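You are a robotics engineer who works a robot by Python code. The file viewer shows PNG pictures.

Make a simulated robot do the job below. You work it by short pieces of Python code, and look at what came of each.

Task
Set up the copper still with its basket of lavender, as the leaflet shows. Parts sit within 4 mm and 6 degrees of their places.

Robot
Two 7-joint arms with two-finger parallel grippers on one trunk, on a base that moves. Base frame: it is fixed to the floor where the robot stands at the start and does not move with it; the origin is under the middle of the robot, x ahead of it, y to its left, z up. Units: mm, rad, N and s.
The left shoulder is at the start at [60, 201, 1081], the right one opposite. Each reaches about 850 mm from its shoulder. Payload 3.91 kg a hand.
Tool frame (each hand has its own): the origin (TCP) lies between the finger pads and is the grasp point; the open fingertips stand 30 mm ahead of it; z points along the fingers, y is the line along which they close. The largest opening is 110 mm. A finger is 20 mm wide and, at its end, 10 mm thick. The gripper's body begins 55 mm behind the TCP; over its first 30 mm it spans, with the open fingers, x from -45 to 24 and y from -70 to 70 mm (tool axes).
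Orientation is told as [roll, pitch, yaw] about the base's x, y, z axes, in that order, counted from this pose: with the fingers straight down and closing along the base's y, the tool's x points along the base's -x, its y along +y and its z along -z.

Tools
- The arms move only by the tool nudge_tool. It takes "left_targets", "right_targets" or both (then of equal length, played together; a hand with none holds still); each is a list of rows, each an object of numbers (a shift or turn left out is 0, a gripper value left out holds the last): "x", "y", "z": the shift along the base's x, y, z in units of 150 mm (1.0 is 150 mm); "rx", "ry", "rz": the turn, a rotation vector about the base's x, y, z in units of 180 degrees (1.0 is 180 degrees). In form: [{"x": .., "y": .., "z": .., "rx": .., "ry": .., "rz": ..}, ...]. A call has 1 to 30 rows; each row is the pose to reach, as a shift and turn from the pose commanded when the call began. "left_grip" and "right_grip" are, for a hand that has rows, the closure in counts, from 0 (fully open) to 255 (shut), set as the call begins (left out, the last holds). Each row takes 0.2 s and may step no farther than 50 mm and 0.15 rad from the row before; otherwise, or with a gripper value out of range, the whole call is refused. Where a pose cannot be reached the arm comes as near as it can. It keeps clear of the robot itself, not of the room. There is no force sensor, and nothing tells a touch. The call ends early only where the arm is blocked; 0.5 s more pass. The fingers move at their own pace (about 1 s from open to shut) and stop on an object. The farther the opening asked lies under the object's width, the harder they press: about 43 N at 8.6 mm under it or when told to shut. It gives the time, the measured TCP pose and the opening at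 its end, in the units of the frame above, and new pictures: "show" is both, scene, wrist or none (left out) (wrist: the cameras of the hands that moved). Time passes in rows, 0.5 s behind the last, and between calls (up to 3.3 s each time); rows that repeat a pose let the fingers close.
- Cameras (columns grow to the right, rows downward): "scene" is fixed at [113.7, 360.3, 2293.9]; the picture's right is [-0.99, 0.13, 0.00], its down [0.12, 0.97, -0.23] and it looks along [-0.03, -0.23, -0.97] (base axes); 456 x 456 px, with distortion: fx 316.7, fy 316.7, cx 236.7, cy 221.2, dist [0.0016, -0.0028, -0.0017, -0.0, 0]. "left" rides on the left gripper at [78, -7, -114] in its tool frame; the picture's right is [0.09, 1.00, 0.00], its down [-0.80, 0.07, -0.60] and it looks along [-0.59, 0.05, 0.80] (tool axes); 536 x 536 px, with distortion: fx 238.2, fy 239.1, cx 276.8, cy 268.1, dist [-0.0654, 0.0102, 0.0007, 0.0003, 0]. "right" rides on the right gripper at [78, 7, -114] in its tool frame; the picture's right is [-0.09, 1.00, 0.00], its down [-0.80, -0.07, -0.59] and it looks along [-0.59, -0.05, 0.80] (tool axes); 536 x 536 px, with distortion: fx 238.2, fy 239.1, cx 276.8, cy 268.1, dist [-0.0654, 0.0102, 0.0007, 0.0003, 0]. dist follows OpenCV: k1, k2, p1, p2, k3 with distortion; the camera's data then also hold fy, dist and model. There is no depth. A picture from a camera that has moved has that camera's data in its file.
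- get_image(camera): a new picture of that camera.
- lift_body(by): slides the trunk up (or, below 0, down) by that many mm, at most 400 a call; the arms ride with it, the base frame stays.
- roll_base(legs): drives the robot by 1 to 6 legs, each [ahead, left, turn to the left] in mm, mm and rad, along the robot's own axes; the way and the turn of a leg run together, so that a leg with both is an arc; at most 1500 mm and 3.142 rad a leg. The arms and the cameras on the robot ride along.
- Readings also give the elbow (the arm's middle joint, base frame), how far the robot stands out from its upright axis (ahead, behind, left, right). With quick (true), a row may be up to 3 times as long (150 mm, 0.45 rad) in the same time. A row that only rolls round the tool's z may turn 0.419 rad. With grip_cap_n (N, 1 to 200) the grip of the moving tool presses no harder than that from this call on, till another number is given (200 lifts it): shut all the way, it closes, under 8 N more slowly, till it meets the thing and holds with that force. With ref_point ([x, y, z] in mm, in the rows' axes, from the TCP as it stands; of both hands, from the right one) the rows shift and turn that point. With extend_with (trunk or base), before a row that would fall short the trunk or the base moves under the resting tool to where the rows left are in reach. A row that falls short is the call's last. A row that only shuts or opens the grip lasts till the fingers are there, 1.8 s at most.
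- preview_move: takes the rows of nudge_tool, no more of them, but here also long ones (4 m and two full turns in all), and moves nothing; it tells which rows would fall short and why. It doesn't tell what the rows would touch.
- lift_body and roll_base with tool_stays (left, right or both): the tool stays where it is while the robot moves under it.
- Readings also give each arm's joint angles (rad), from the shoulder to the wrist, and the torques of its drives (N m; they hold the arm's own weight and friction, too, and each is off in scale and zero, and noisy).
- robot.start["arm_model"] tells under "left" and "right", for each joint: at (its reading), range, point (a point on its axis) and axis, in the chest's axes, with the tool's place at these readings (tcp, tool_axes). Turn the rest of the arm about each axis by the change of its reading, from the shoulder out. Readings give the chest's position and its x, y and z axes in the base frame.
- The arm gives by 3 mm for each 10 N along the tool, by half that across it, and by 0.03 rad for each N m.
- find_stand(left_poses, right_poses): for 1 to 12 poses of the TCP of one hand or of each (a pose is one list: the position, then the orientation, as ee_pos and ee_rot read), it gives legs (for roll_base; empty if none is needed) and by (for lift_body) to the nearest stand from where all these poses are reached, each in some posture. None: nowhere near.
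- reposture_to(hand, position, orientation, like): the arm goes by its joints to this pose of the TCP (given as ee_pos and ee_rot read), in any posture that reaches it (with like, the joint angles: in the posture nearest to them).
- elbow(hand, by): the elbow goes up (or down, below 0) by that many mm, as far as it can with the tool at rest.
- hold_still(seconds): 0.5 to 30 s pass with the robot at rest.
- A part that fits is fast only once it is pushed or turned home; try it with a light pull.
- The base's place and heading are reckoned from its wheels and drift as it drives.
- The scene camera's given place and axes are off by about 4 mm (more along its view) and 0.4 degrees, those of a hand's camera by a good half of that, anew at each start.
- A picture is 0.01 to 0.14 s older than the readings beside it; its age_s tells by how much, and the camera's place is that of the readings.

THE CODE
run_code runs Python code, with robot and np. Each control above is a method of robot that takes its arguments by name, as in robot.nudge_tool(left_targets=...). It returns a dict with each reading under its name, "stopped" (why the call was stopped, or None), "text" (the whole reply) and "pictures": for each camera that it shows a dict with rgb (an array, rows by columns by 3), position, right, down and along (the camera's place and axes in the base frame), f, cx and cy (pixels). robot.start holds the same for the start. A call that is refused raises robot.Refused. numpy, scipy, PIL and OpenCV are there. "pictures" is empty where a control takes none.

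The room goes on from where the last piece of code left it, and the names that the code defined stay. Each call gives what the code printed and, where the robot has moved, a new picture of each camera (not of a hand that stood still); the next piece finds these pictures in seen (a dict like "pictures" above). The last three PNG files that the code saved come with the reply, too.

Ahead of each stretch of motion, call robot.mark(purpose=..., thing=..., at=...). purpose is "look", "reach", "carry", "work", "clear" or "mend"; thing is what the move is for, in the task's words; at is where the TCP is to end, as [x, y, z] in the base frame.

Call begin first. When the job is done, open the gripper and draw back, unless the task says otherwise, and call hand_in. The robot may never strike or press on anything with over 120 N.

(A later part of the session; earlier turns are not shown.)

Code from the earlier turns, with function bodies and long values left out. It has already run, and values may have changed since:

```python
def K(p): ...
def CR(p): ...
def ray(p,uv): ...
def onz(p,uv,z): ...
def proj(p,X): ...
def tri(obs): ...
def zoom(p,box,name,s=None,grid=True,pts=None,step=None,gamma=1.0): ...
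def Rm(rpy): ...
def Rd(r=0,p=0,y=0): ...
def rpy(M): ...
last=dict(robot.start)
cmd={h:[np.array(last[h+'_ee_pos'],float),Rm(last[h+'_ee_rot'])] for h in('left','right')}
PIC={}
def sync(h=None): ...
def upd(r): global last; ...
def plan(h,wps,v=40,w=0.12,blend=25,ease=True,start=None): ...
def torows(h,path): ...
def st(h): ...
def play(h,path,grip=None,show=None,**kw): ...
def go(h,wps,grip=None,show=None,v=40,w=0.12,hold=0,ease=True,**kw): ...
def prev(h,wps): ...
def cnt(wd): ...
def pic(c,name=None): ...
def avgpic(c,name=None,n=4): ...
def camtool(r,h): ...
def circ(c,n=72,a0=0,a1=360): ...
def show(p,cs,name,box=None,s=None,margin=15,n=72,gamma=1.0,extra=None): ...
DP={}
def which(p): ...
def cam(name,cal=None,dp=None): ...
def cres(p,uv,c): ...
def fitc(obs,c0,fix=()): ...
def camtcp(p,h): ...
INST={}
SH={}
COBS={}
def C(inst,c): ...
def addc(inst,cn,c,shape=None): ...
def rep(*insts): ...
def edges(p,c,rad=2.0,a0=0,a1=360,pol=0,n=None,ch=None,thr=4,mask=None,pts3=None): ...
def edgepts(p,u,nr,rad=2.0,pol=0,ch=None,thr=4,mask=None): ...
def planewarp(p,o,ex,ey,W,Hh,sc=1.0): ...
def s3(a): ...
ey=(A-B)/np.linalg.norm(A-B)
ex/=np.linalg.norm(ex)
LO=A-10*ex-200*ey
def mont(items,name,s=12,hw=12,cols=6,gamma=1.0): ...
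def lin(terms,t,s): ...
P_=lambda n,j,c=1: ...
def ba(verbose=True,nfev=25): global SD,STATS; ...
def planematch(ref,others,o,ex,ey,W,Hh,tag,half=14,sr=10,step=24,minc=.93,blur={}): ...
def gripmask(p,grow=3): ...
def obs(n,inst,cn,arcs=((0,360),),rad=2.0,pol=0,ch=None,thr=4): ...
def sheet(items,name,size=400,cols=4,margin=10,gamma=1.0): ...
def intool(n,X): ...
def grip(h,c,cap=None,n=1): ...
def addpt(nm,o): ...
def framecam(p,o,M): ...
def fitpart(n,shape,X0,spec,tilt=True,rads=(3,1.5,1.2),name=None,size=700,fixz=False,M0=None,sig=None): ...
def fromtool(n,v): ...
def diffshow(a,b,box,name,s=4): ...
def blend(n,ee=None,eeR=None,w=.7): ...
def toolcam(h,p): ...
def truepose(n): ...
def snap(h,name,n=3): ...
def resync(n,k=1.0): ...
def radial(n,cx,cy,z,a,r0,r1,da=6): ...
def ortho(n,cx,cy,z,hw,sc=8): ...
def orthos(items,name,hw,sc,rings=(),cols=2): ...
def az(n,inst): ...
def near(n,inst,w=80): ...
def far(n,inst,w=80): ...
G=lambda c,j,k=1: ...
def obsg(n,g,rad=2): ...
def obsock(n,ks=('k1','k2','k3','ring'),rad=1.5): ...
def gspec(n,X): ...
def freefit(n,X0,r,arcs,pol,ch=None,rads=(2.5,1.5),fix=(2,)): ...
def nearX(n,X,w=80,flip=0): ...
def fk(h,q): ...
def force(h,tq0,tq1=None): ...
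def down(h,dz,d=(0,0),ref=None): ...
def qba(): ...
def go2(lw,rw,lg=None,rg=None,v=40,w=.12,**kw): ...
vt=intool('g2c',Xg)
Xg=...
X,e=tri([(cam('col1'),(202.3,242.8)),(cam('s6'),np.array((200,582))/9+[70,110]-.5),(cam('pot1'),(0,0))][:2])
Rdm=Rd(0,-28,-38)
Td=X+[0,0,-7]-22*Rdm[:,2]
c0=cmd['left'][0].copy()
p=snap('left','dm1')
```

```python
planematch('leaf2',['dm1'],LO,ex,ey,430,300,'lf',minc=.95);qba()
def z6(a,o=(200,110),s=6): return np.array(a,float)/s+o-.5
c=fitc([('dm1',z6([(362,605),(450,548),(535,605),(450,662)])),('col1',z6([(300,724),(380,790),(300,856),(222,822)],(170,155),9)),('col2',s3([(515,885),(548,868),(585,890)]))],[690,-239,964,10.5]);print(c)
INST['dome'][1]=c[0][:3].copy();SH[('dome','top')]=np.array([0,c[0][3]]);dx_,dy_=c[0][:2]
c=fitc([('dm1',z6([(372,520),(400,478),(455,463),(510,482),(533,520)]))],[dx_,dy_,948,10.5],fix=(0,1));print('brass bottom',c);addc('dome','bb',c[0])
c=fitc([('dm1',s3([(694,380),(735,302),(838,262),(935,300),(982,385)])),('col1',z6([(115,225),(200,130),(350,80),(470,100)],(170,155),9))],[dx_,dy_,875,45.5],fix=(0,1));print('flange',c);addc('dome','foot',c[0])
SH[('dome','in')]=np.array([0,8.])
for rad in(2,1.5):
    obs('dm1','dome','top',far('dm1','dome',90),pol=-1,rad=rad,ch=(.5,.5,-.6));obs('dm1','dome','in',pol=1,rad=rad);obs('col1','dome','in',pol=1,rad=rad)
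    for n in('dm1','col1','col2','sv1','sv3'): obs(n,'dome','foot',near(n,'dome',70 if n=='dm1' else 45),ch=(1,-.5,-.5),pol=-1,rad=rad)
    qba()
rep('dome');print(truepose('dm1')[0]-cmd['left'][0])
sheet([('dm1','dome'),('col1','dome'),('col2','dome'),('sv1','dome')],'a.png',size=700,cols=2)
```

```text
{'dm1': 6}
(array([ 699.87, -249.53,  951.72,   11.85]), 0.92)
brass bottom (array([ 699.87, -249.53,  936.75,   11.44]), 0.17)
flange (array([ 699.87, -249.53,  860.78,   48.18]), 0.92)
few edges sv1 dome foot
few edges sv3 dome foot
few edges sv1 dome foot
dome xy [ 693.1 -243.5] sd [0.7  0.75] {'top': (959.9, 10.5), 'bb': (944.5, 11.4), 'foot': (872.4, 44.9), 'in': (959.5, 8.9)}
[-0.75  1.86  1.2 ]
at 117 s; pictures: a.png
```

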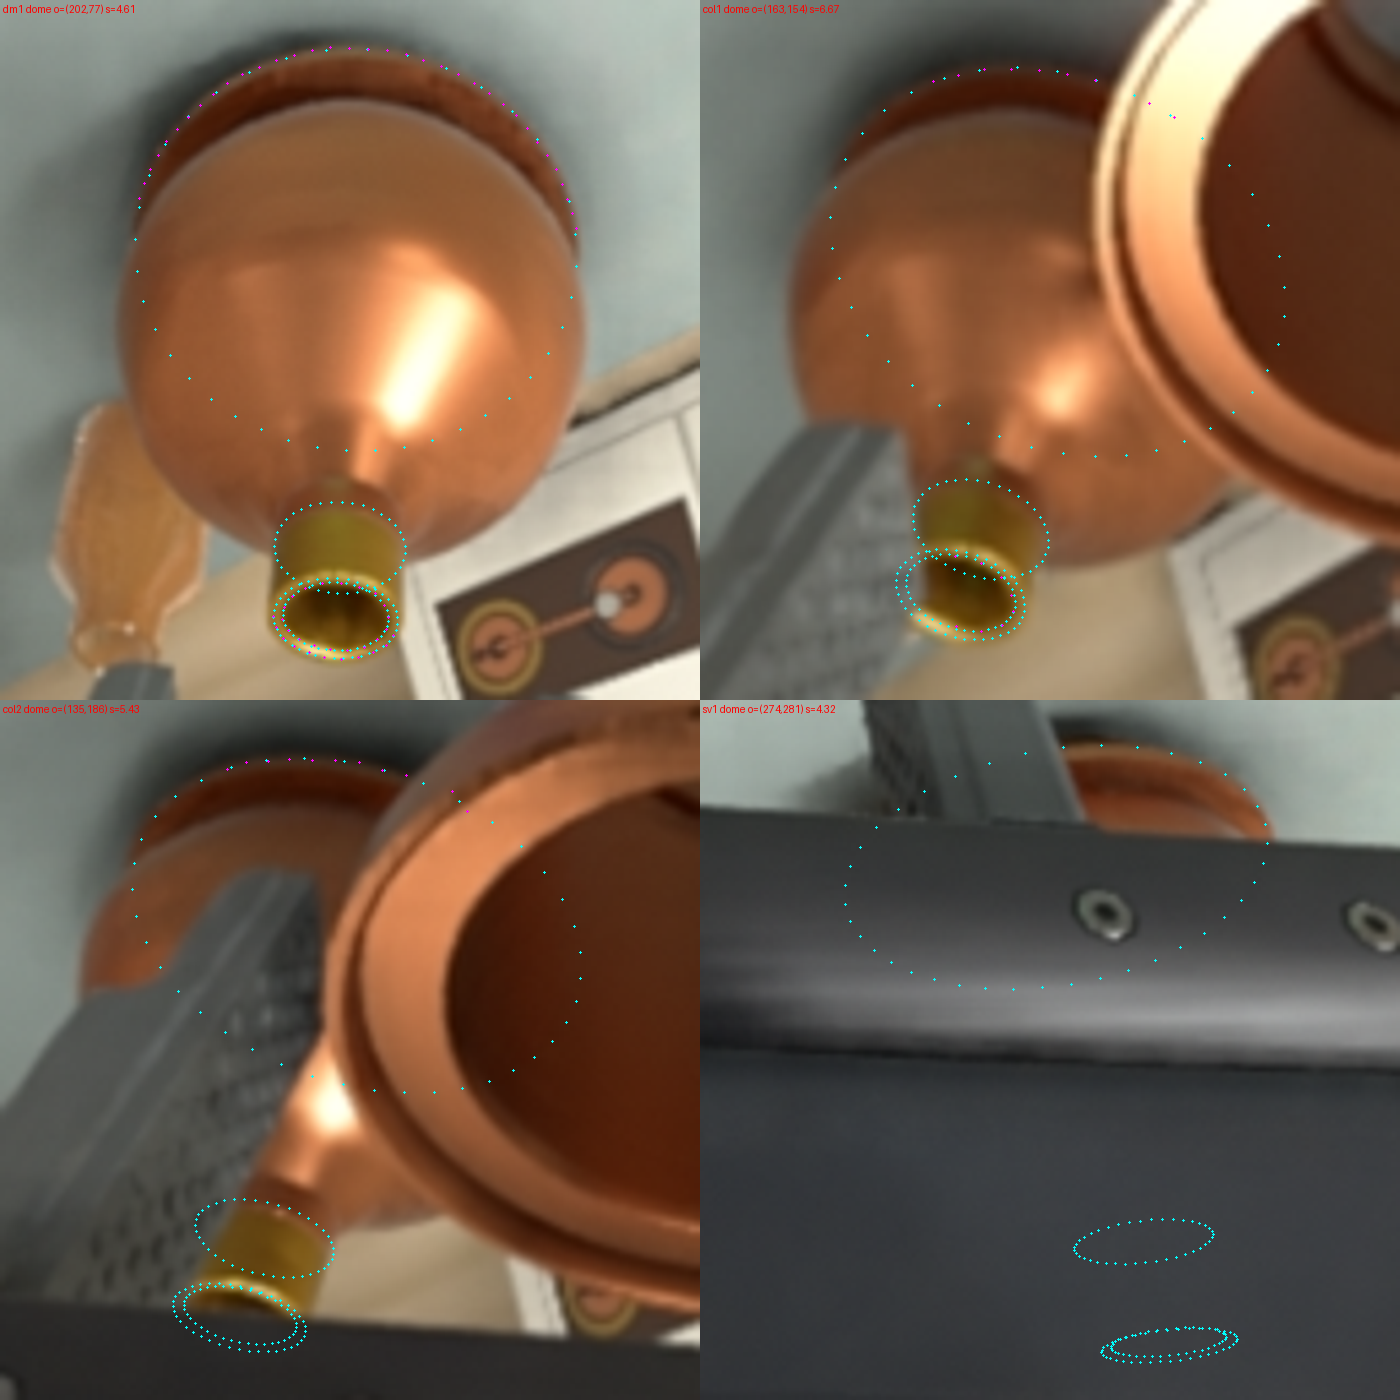

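```python
resync('dm1')
X=INST['dome'][1];Td=X+[0,0,-6.5]-21.5*Rdm[:,2];print(Td)
r=go('left',[(Td+[-2,1.5,12],None,20),(Td,None,10)],grip=cnt(40))
p=snap('left','dm2')
for rad in(3,1.5):
    obs('dm2','dome','in',pol=1,rad=rad);obs('dm2','dome','foot',near('dm2','dome',70),ch=(1,-.5,-.5),pol=-1,rad=rad)
    if rad>2: planematch('leaf2',['dm2'],LO,ex,ey,430,300,'lf',minc=.95)
    qba()
rep('dome');print(intool('dm2',INST['dome'][1]),intool('dm2',INST['dome'][1]-[0,0,6.5]),truepose('dm2')[0]-cmd['left'][0])
zoom(p,(0,0,536,320),'a.png',s=3);sheet([('dm2','dome')],'b.png',size=800,margin=25)
```

```text
resync [-0.75  1.86  1.2 ] [ 1.16 -3.72 -3.36]
[ 685.15 -237.29  971.94]
left pos [ 686.2 -237.2  970.6] rpy° [  0.23 -27.9  -38.22] w 39.7 err [ 1.05  0.09 -1.34] | q [-0.58, 1.46, 0.19, 0.62, -0.58, 0.83, 0.19] elbow [399.7, 40.3, 1235.6] chest [61.1, -0.3, 1136.7] stopped None t 118.3
dm2 true-cmd [ 0.63  0.37 -1.12] rot [ 3.65 -0.32 -3.18] tq [-5.58, -20.55, 1.53, -5.86, -0.13, -0.68, -0.06]
{'dm2': 4}
dome xy [ 692.98 -243.32] sd [0.63 0.63] {'top': (960.0, 10.5), 'bb': (944.5, 11.4), 'foot': (872.3, 44.8), 'in': (959.5, 8.9)}
[-2.76 -0.52 14.44] [ 0.28 -0.55 20.19] [ 0.9   0.03 -0.95]
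at 118 s; pictures: scene, left, a.png, b.png
```

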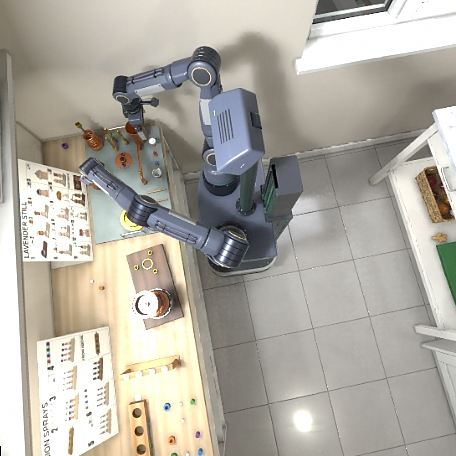

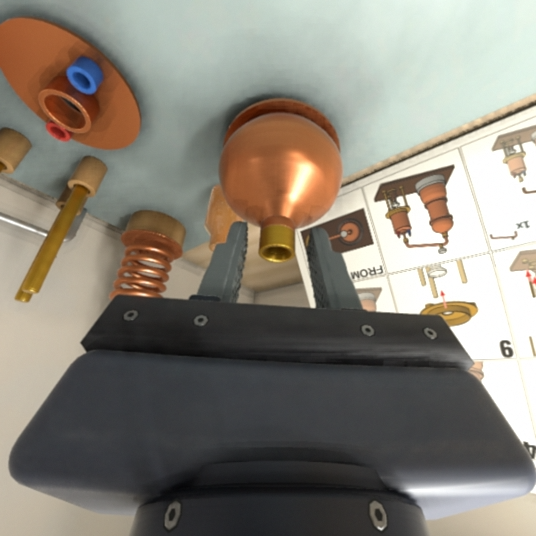

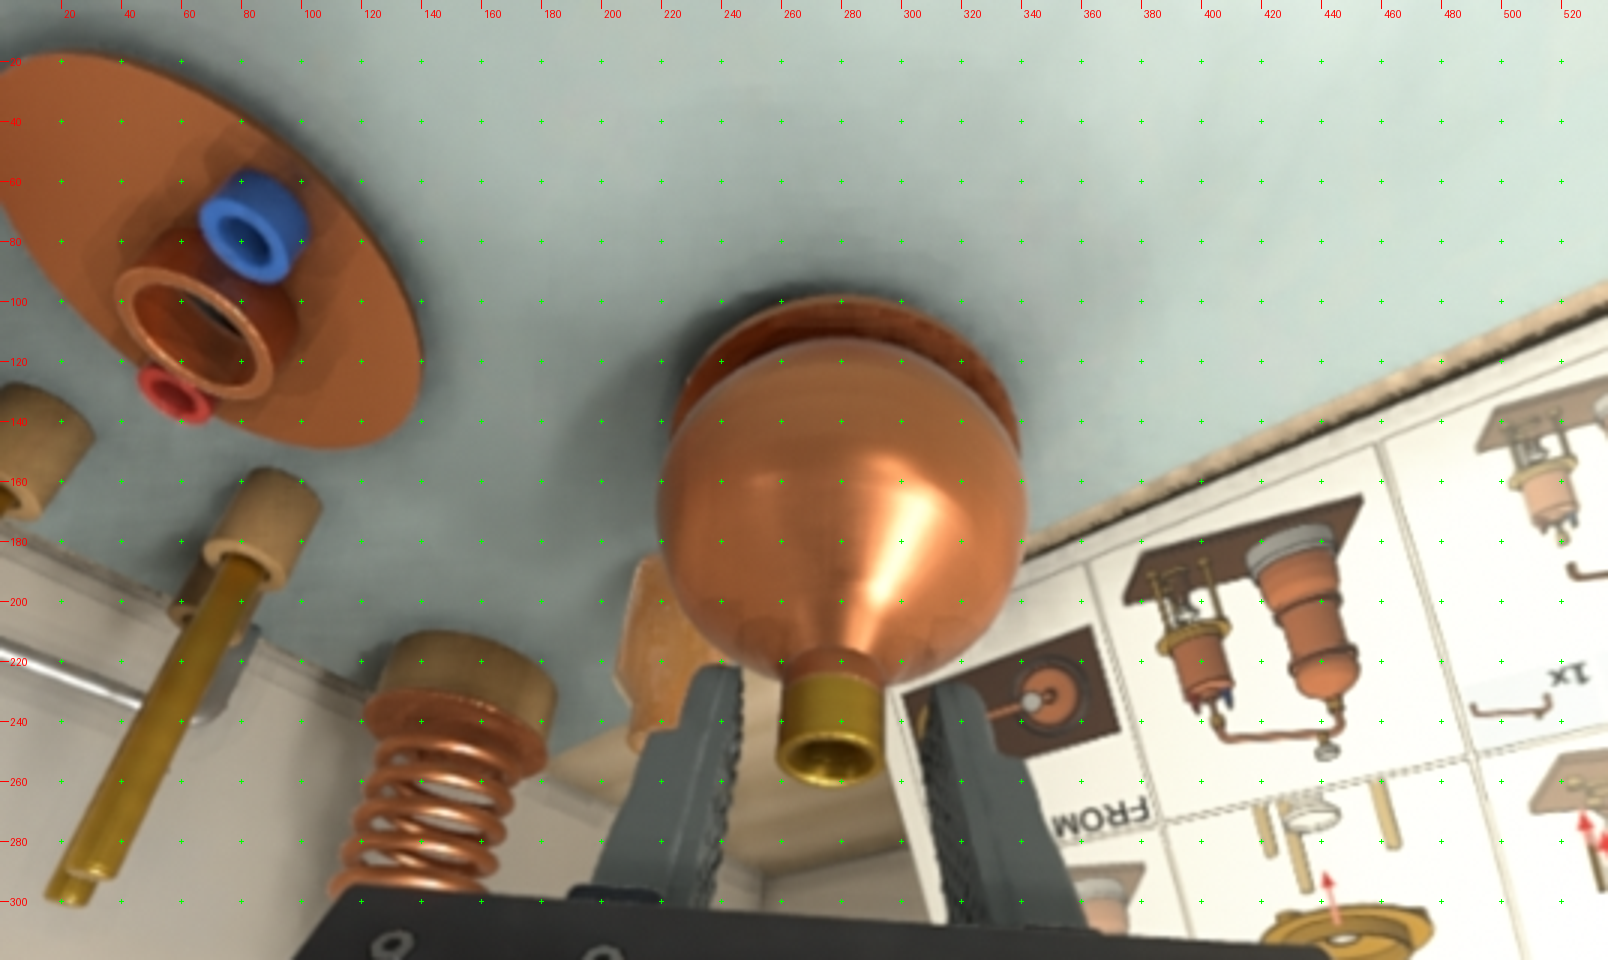

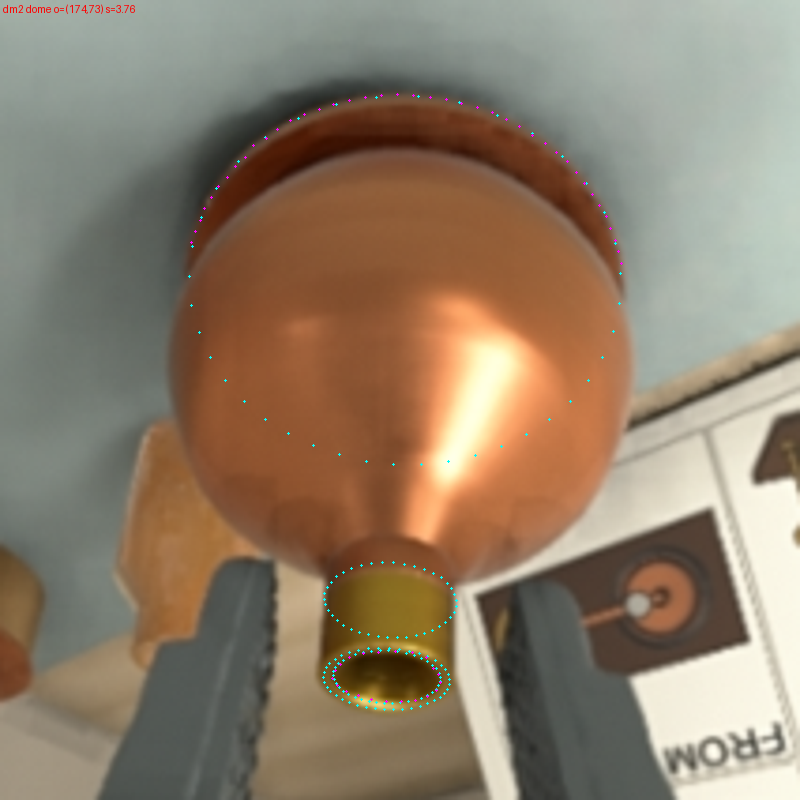

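```python
resync('dm2',.7)
r=grip('left',255,cap=20,n=3)
p=snap('left','dm3')
c0=cmd['left'][0].copy()
robot.mark(purpose='carry',thing='copper dome onto the column',at=[453,355,1182])
r=go('left',[(c0+[-1,1,10],None,10)],hold=1)
p=snap('left','dm4')
specd={'in':(1,None,None),'foot':(-1,nearX('dm4',INST['dome'][1],70),(1,-.5,-.5))}
v0=intool('dm2',INST['dome'][1])
Xd,Md=fitpart('dm3','dome',fromtool('dm3',v0),specd)
Xd,Md=fitpart('dm4','dome',fromtool('dm4',v0),specd)
diffshow('dm3','dm4',(200,80,360,280),'a.png',5)
```

```text
resync [ 0.63  0.02 -0.67] [ 3.89 -1.05 -3.31]
left pos [ 686.1 -237.4  970.4] rpy° [ -0.23 -27.9  -38.1 ] w 22.2 err [ 0.32 -0.13 -0.87] | q [-0.58, 1.46, 0.19, 0.63, -0.58, 0.82, 0.19] elbow [397.6, 40.2, 1233.4] chest [61.0, -0.4, 1136.7] stopped None t 120.1
dm3 true-cmd [-0.21  0.02 -0.42] rot [-2.17  2.86 -3.85] tq [-5.64, -19.99, 1.7, -6.41, -0.15, -0.53, -0.19]
left pos [ 686.8 -237.4  980.9] rpy° [ -0.11 -28.07 -38.16] w 22.2 err [ 2.02 -1.13 -0.37] | q [-0.58, 1.44, 0.19, 0.63, -0.58, 0.83, 0.19] elbow [402.8, 43.0, 1239.7] chest [61.3, -0.4, 1136.7] stopped None t 121.2
dm4 true-cmd [ 1.63 -0.75 -0.43] rot [-1.49 -0.26 -4.25] tq [-6.16, -21.72, 2.13, -6.88, -0.1, -0.7, -0.14]
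dm3 dome world [ 692.65 -241.97  959.66] tool [-2.24  0.71 13.86] axis [  3.52   9.22 999.95] med 0.21 {'in': 16, 'foot': 41}
dm4 dome world [ 693.78 -242.05  969.39] tool [-2.47  0.62 14.3 ] axis [  1.65   4.85 999.99] med 0.14 {'in': 16, 'foot': 41}
at 121 s; pictures: scene, left, a.png
```

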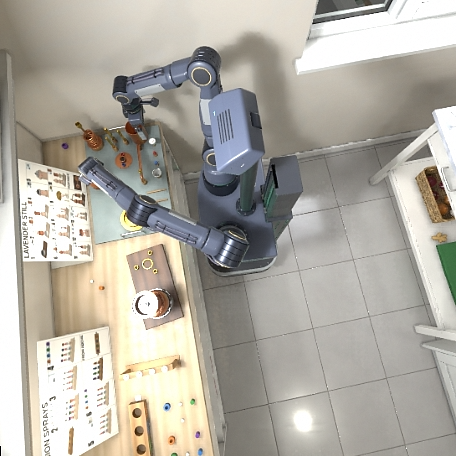

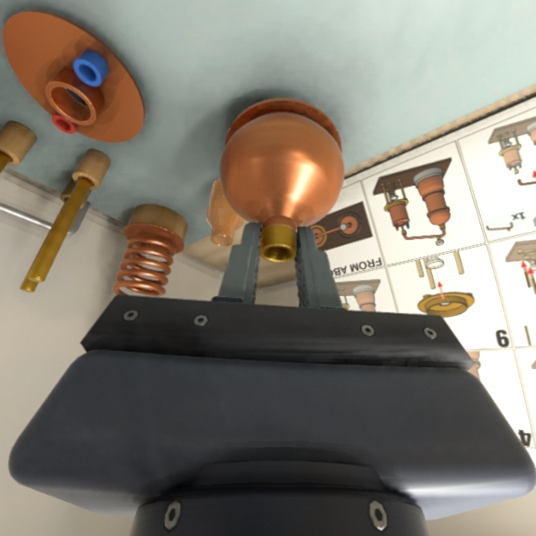

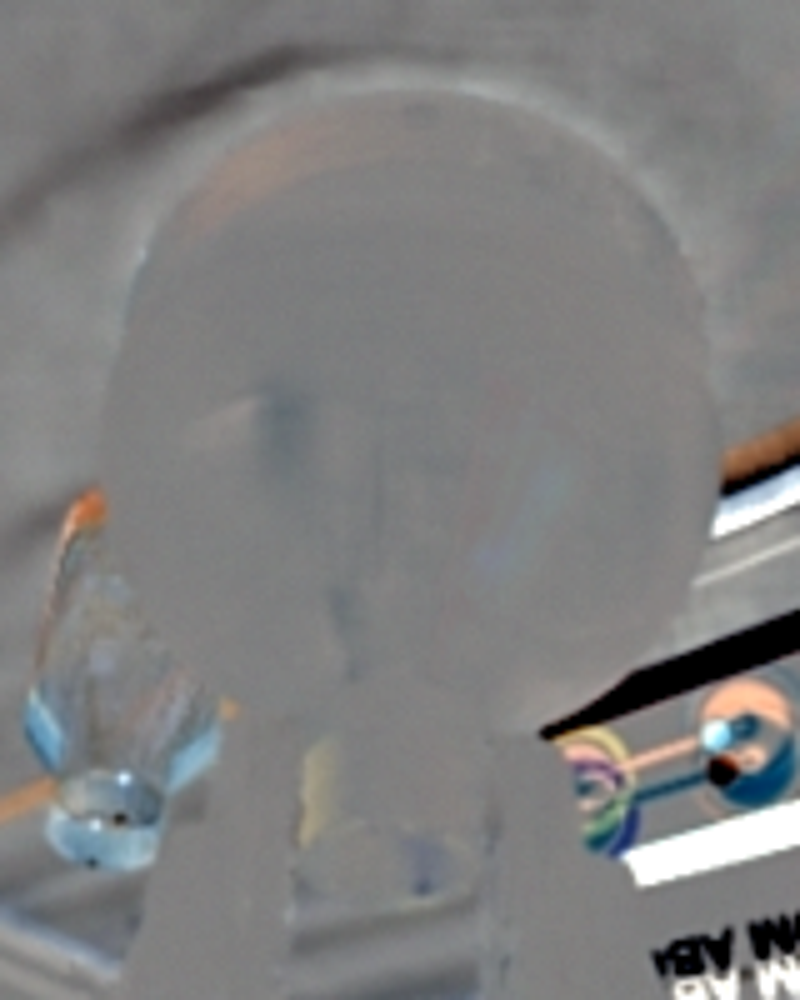

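```python
resync('dm4',.7);vt=np.array([-2.5,0.5,14.3])
Rp=Rd(0,-28,-8);G2=INST['g2H'][1];T=np.r_[G2[:2],1170.2+24]-Rp@vt;print(T)
c0=cmd['left'][0].copy()
r=go('left',[(c0+[-5,5,35],None,20),([600,-20,1140],None),([480,260,1228],Rp),([T[0],T[1],1228],None,30),(T,None,12)],v=35)
p=snap('left','dm5');zoom(p,(130,20,430,320),'a.png',s=4)
```

```text
resync [ 1.14 -0.52 -0.3 ] [-1.49 -0.26 -4.25]
[ 454.48  354.58 1205.65]
left pos [ 454.4  353.8 1205.8] rpy° [  0.17 -27.96  -8.08] w 22.2 err [-0.08 -0.78  0.15] | q [0.06, -0.19, -0.18, 1.88, -0.2, 0.91, -0.4] elbow [56.4, 310.9, 1446.7] chest [61.7, -0.4, 1135.2] stopped None t 127.3
dm5 true-cmd [-1.15 -0.48 -0.07] rot [ 2.41 -0.18 -0.39] tq [-1.5, -4.09, 2.91, -6.88, 0.1, -0.74, -0.06]
at 127 s; pictures: scene, left, a.png
```

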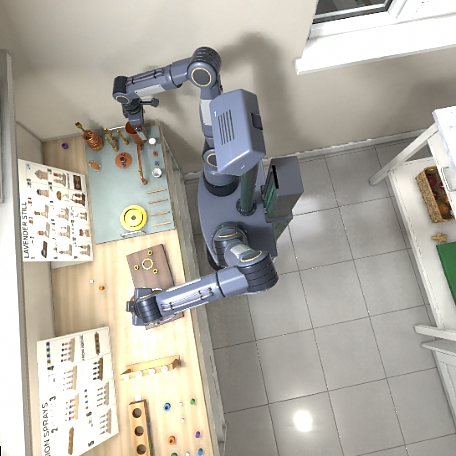

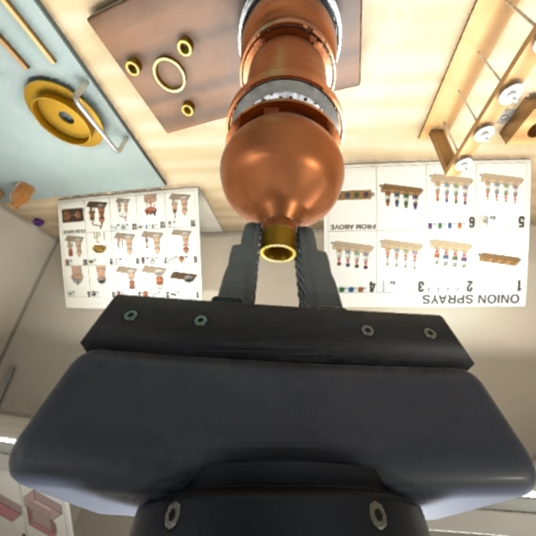

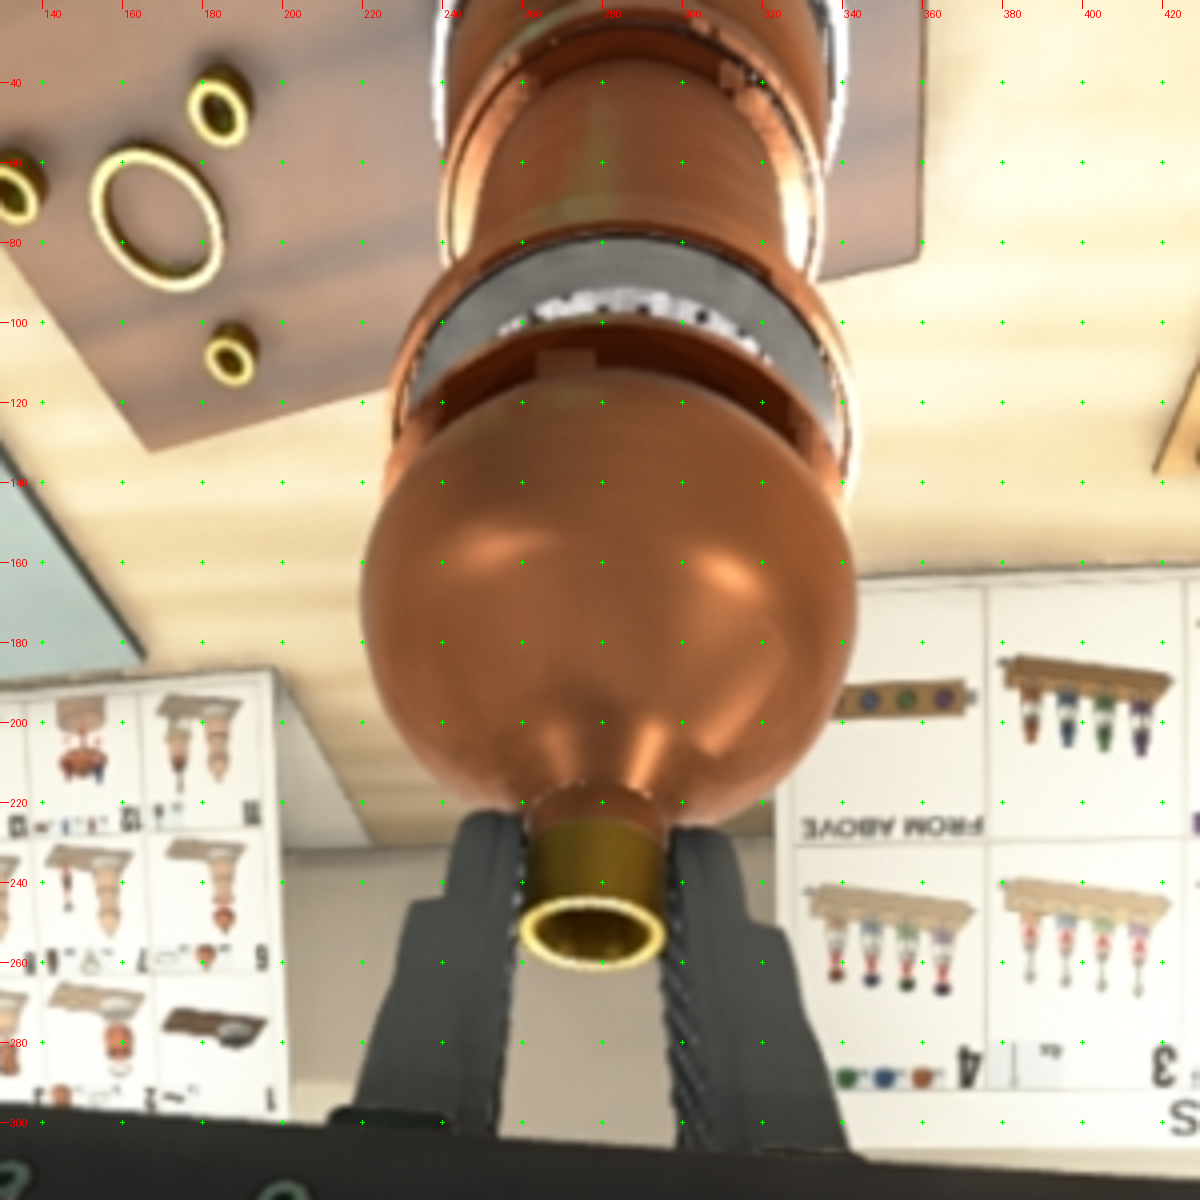

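```python
for rad in(2.5,1.5):
    obsock('dm5',rad=rad);obs('dm5','g2H','out',near('dm5','g2H',65),pol=-1,ch=(0,0,1),rad=rad);qba()
X0=fromtool('dm5',vt)
specd={'in':(1,None,None),'foot':(-1,nearX('dm5',X0,55),(1,0,-1))}
Xd,Md=fitpart('dm5','dome',X0,specd,name='a.png',size=900)
foot=Xd-Md[:,2]*100;print('spigot',foot,'gasket',INST['g2H'][1],'col',INST['colH'][1],truepose('dm5')[0]-cmd['left'][0])
sheet([('dm5','g2H')],'b.png',size=700)
```

```text
dm5 dome world [ 462.7   352.42 1193.87] tool [-3.09  0.07 14.7 ] axis [ 11.51  -8.98 999.89] med 0.17 {'in': 17, 'foot': 31}
spigot [ 461.55  353.32 1093.88] gasket [ 463.36  353.97 1082.79] col [ 463.18  353.77 1083.58] [-1.32 -0.91 -0.25]
at 127 s; pictures: a.png, b.png
```

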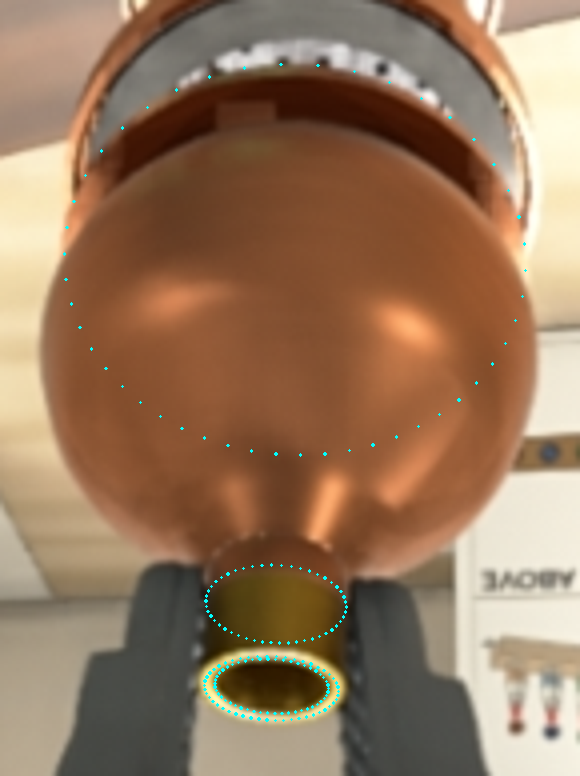

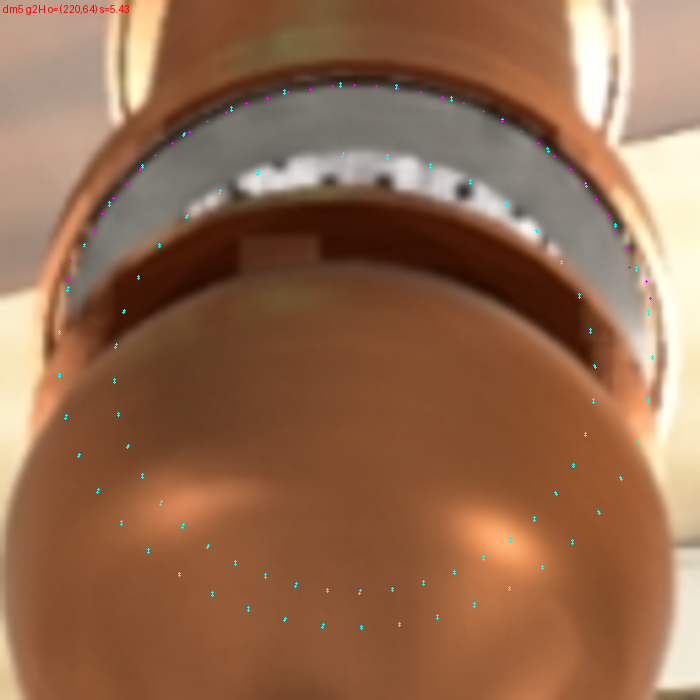

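```python
resync('dm5');tq=last['left_joint torques'];c0=cmd['left'][0].copy();d=np.array([1.4,0.8,0])
r=go('left',[(c0+d+[0,0,-5],None,7),(c0+d+[0,0,-26.5],None,7)])
force('left',tq)
p=snap('left','dm6')
for rad in(2.5,1.5):
    obsock('dm6',rad=rad);qba()
Xd,Md=fitpart('dm6','dome',fromtool('dm6',vt),specd,name='a.png',size=900);print(fromtool('dm6',vt))
zoom(p,(190,50,370,200),'b.png',s=6,gamma=.8)
```

```text
resync [-1.32 -0.91 -0.25] [ 2.41  0.4  -1.02]
left pos [ 455.6  355.  1179.5] rpy° [ -0.11 -28.02  -7.96] w 22.2 err [1.04 0.53 0.59] | q [0.07, -0.16, -0.22, 1.94, -0.18, 0.83, -0.44] elbow [64.9, 314.0, 1452.6] chest [61.4, -0.5, 1135.3] stopped None t 128.7
force on tool ~ [-0.4 -1.8  4.6] moment [ 0.58 -0.16  0.36]
dm6 true-cmd [0.31 1.31 1.  ] rot [-1.86 -0.21 -1.  ] tq [-0.71, -2.2, 1.68, -5.42, 0.17, -0.14, -0.13]
dm6 dome world [ 465.22  354.36 1167.75] tool [-3.59  0.12 15.48] axis [  6.09  -1.96 999.98] med 0.14 {'in': 17, 'foot': 32}
[ 463.77  354.95 1168.28]
at 129 s; pictures: scene, left, a.png, b.png
```

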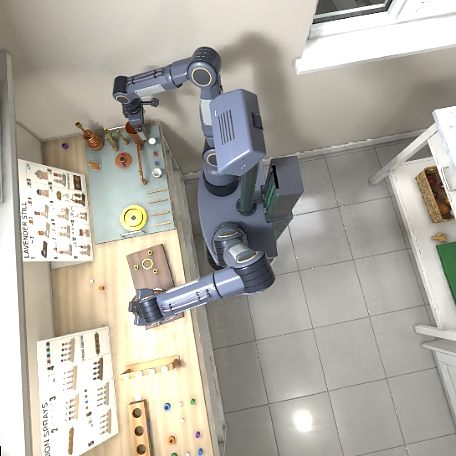

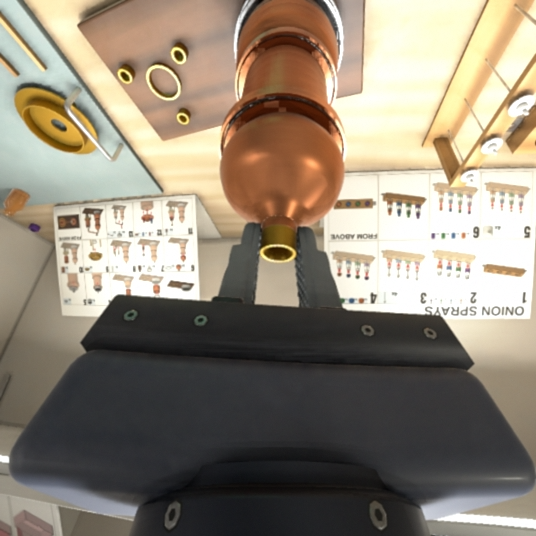

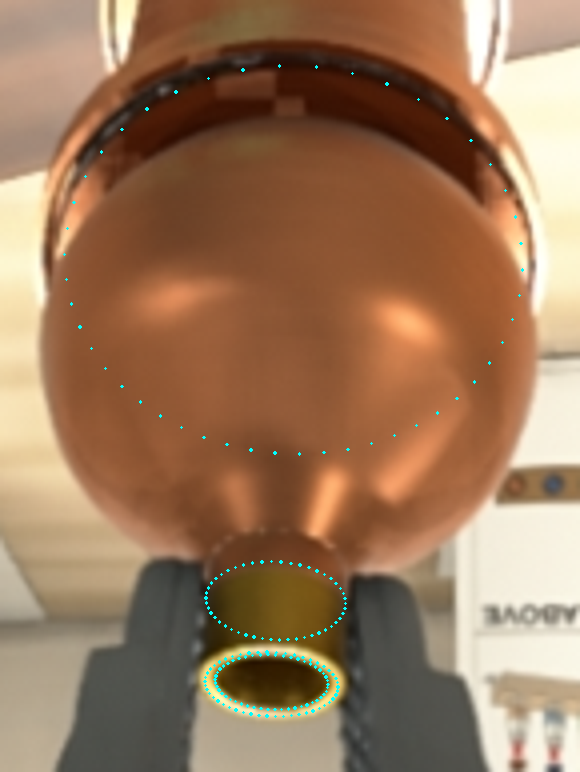

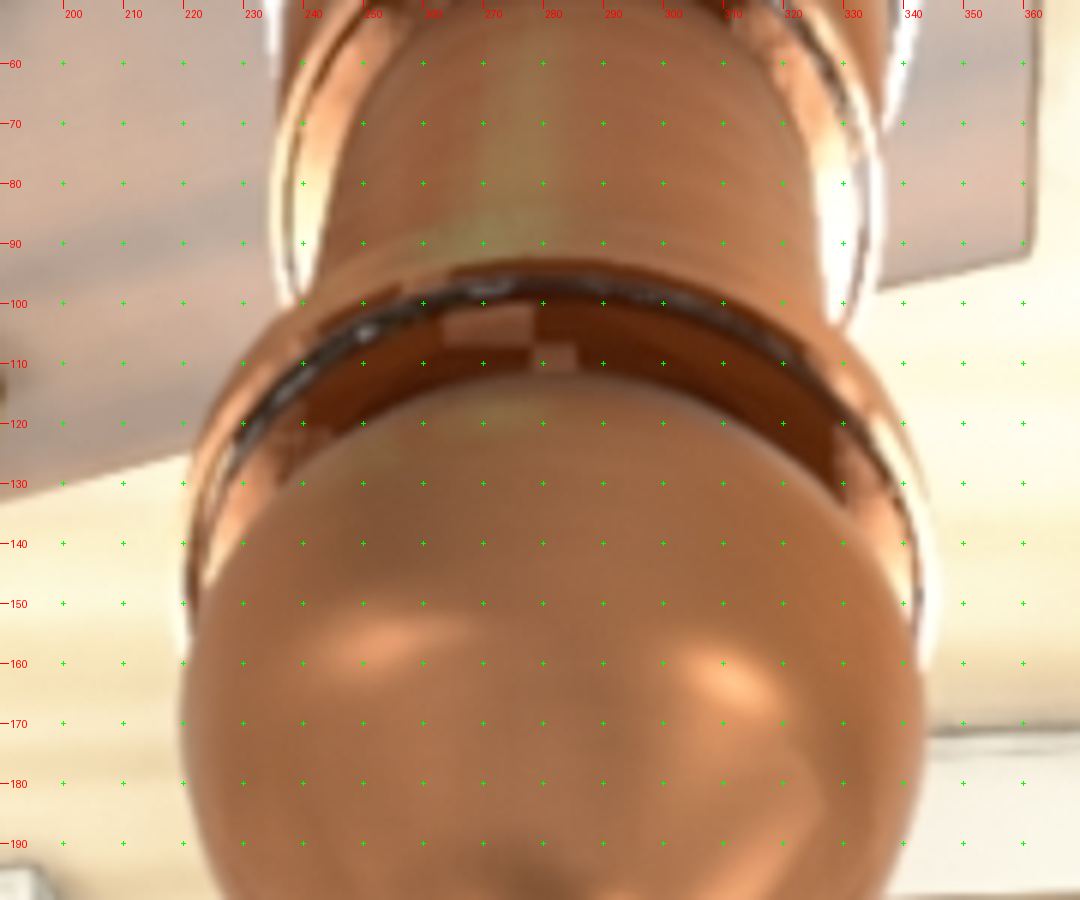

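```python
down('left',3,(-0.3,-0.5),ref=tq)
p=snap('left','dm7')
for rad in(2.5,1.5):
    obsock('dm7',rad=rad);qba()
print(fromtool('dm7',vt))
diffshow('dm6','dm7',(190,20,370,280),'a.png',4)
```

```text
left pos [ 455.6  354.7 1179.3] rpy° [  0.11 -28.25  -7.96] w 22.2 err [1.34 0.73 3.39] | q [0.08, -0.16, -0.22, 1.94, -0.18, 0.82, -0.44] elbow [64.9, 314.0, 1452.6] chest [60.2, 0.2, 1135.3] stopped None t 129.2
moved -0.2
force on tool ~ [ 1.6  0.4 12.1] moment [0.37 0.5  0.28]
dm7 true-cmd [0.69 1.21 3.64] rot [ 0.78 -4.16  0.96] tq [-0.35, -0.81, 1.33, -2.25, 0.13, 0.29, -0.2]
[ 463.7   354.31 1168.29]
at 129 s; pictures: scene, a.png
```

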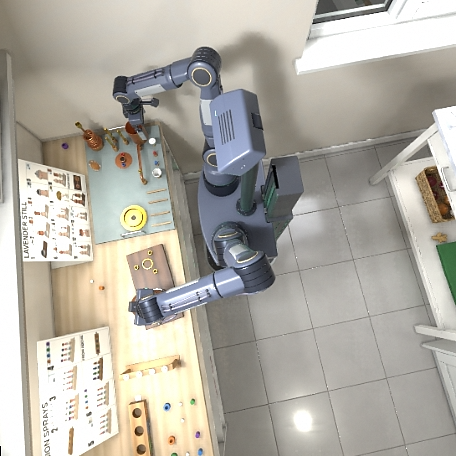

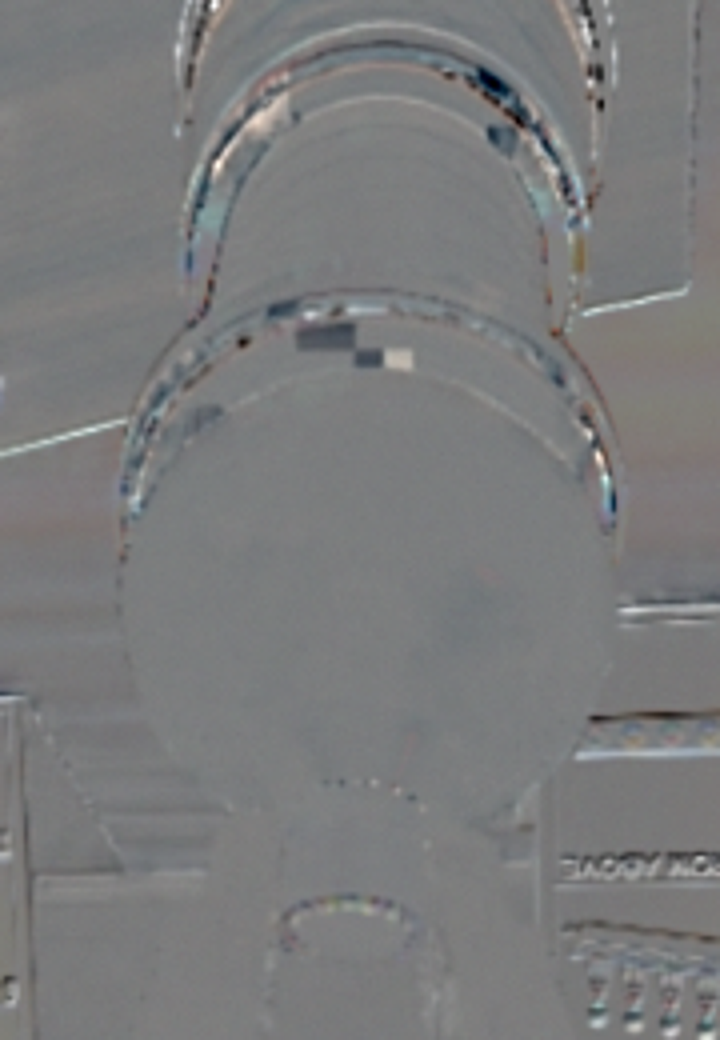

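```python
PIC['s7']=avgpic('scene',n=8)
for n in('dm3','dm4'): planematch('leaf2',[n],LO,ex,ey,430,300,'lf',minc=.95)
for n in('r2','r3'):
    obsg(n,'g2');obs(n,'plate','out',ch=(1,0.3,-1.3),pol=-1)
COBS.pop(('r2','plate','out'),None)
qba()
zoom(PIC['dm4'],(0,100,260,310),'a.png',s=5)
zoom(PIC['s7'],(70,110,170,190),'b.png',s=12)
zoom(PIC['r3'],(180,140,340,310),'c.png',s=7)
```

```text
{'dm3': 3}
{'dm4': 3}
at 129 s; pictures: a.png, b.png, c.png
```

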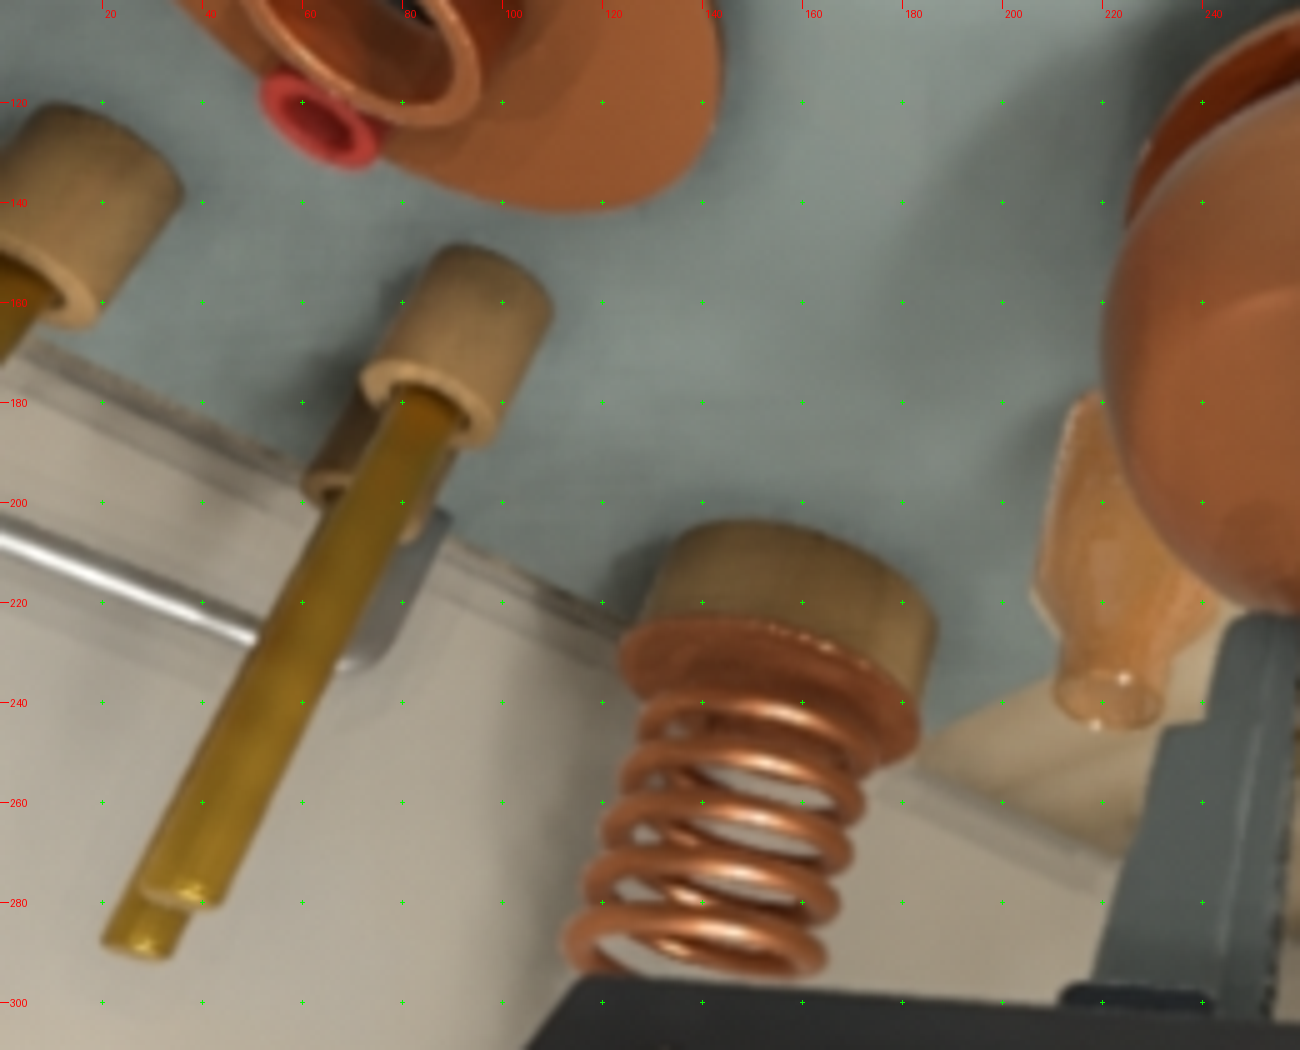

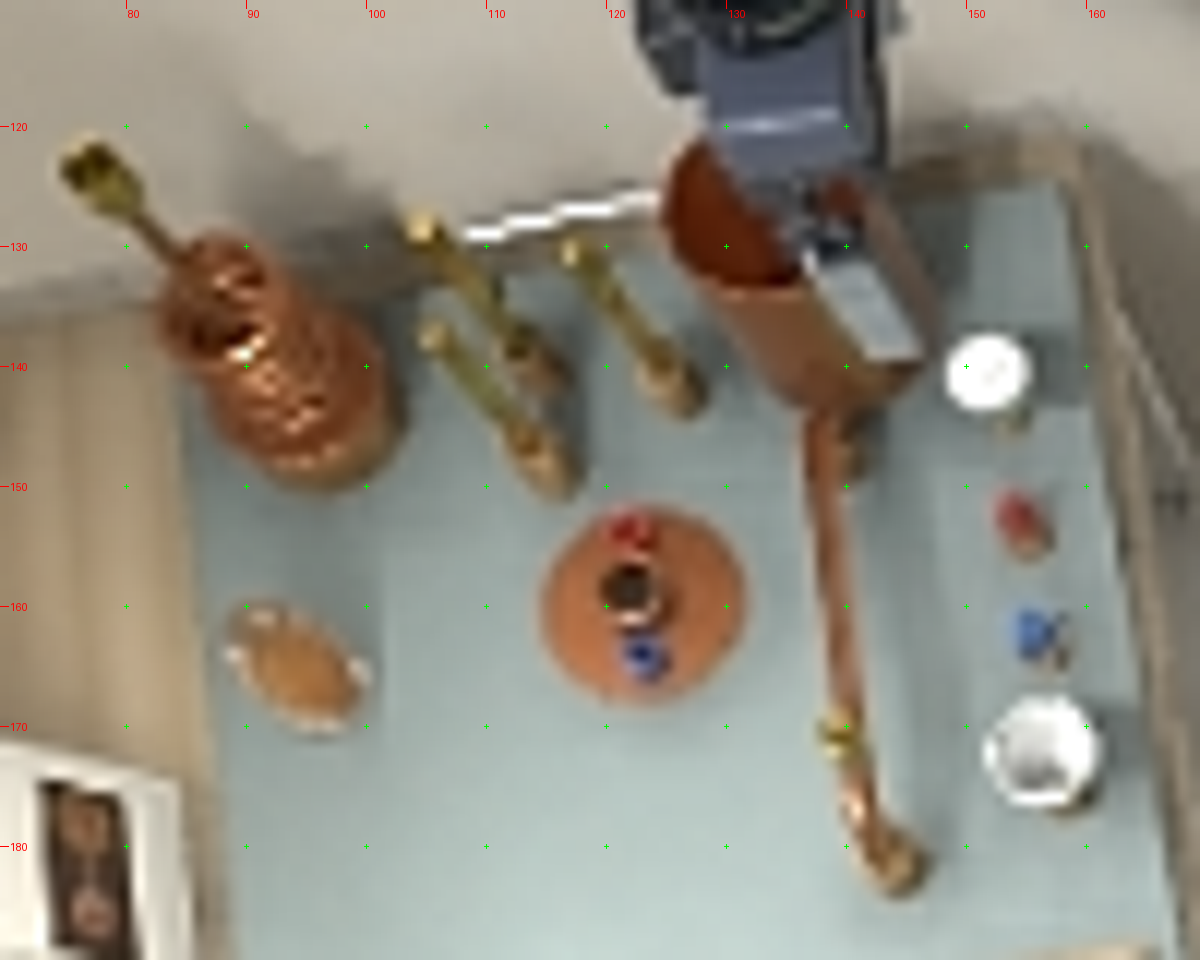

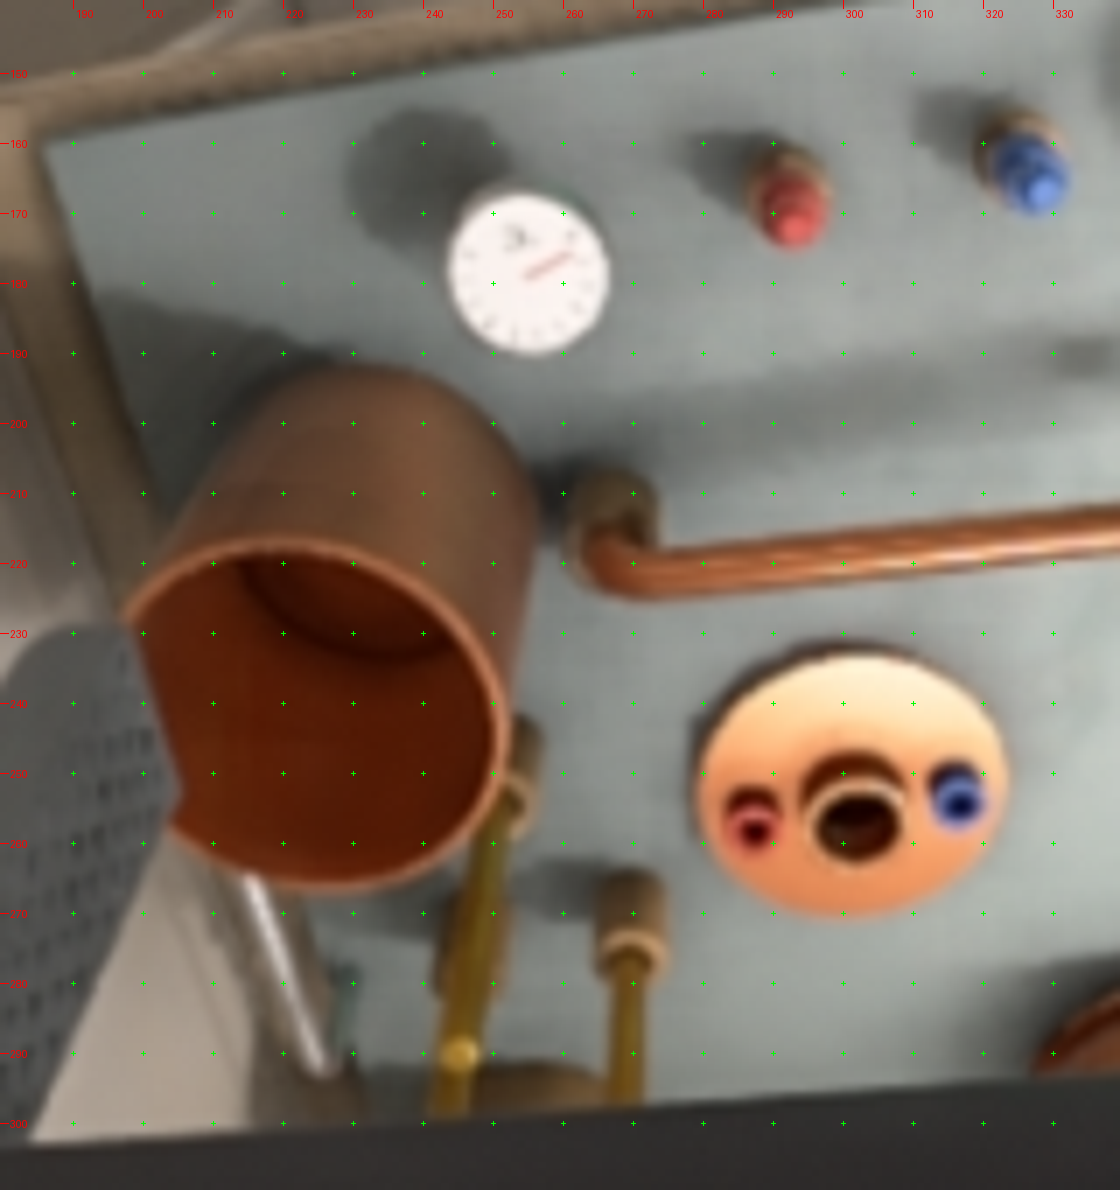

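```python
A=lambda a:z6(a,(0,100),5);B=lambda a:z6(a,(70,110),12);Cz=lambda a:z6(a,(180,140),7)
def T3(nm,*o):
    X,e=tri([(cam(n),np.array(u,float)) for n,u in o]);print(nm,X,e);return X
Xbot=T3('bottle',('dm4',A((1108,698))),('dm1',z6((162,642))),('s7',B((252,630))))
rodA=T3('rodA top',('dm4',A((182,888))),('dm1',s3((211,737))),('s7',B((433,336))),('col1',s3((174,813))))
rodB=T3('rodB top',('dm4',A((137,943))),('dm1',s3((175,776))),('s7',B((422,226))),('col1',s3((146,850))))
rodC=T3('rodC top',('r3',Cz((459,1054))),('s7',B((573,250))),('sv3',s3((42,1232))) if False else ('bas1',(21,428)))
T3('rodA holder',('dm4',A((428,404))),('r3',Cz((631,960))),('dm1',s3((323,496))))
T3('rodC holder',('dm1',s3((117,425))),('r3',Cz((503,808))),('col1',s3((150,605))))
Xcoil=T3('coil top',('s7',B((90,167))),('pot2',(12,520)),('bas1',(68,532)))
c=fitc([('r3',Cz([(125,615),(280,537),(510,735),(340,895),(430,585),(200,850)])),('s0',np.array([(750,165),(805,115),(858,160),(805,212)])/6+[0,100]-.5),('r1',z6([(78,790),(190,692),(300,735),(120,885)],(130,140),7))],[490,-440,980,38]);print('shell',c);addc('shell','top',c[0])
print('wall',onz(cam('r3'),(171.5,155.5),855),onz(cam('r3'),(185.5,159.5),860),onz(cam('s7'),(42,141),855),onz(cam('dm4'),A((900,760)),855),onz(cam('dm4'),A((460,545)),855),onz(cam('dm1'),s3((765,820)),855))
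```

```text
bottle [ 709.93 -317.83  924.9 ] [[0.5, -0.3], [0.2, 0.5], [0.1, -0.1]]
rodA top [ 612.16 -397.13  985.32] [[0.6, 0.4], [0.1, -0.1], [0.1, -0.0], [-0.1, -0.0]]
rodB top [ 614.86 -443.63  984.26] [[0.6, -0.5], [-0.2, -0.1], [0.0, 0.0], [-0.3, 0.5]]
rodC top [ 578.83 -426.06  980.26] [[2.5, 7.7], [-4.1, 1.0], [-25.6, -24.6]]
rodA holder [ 610.98 -397.54  891.58] [[-0.1, -0.4], [0.0, 0.0], [0.1, 0.3]]
rodC holder [ 559.02 -424.29  891.2 ] [[0.7, 0.4], [0.1, -0.4], [-0.3, 0.3]]
coil top [ 711.11 -445.76 1046.51] [[-0.4, -0.0], [0.6, -3.8], [-1.2, 3.6]]
shell (array([ 489.81, -445.62,  966.94,   39.12]), 0.59)
wall [ 391.1  -526.87  855.  ] [ 398.41 -505.02  860.  ] [ 975.17 -496.14  855.  ] [ 775.86 -499.11  855.  ] [ 642.51 -504.68  855.  ] [ 957.06 -484.56  855.  ]
at 129 s; pictures: none, as the robot has not moved
```

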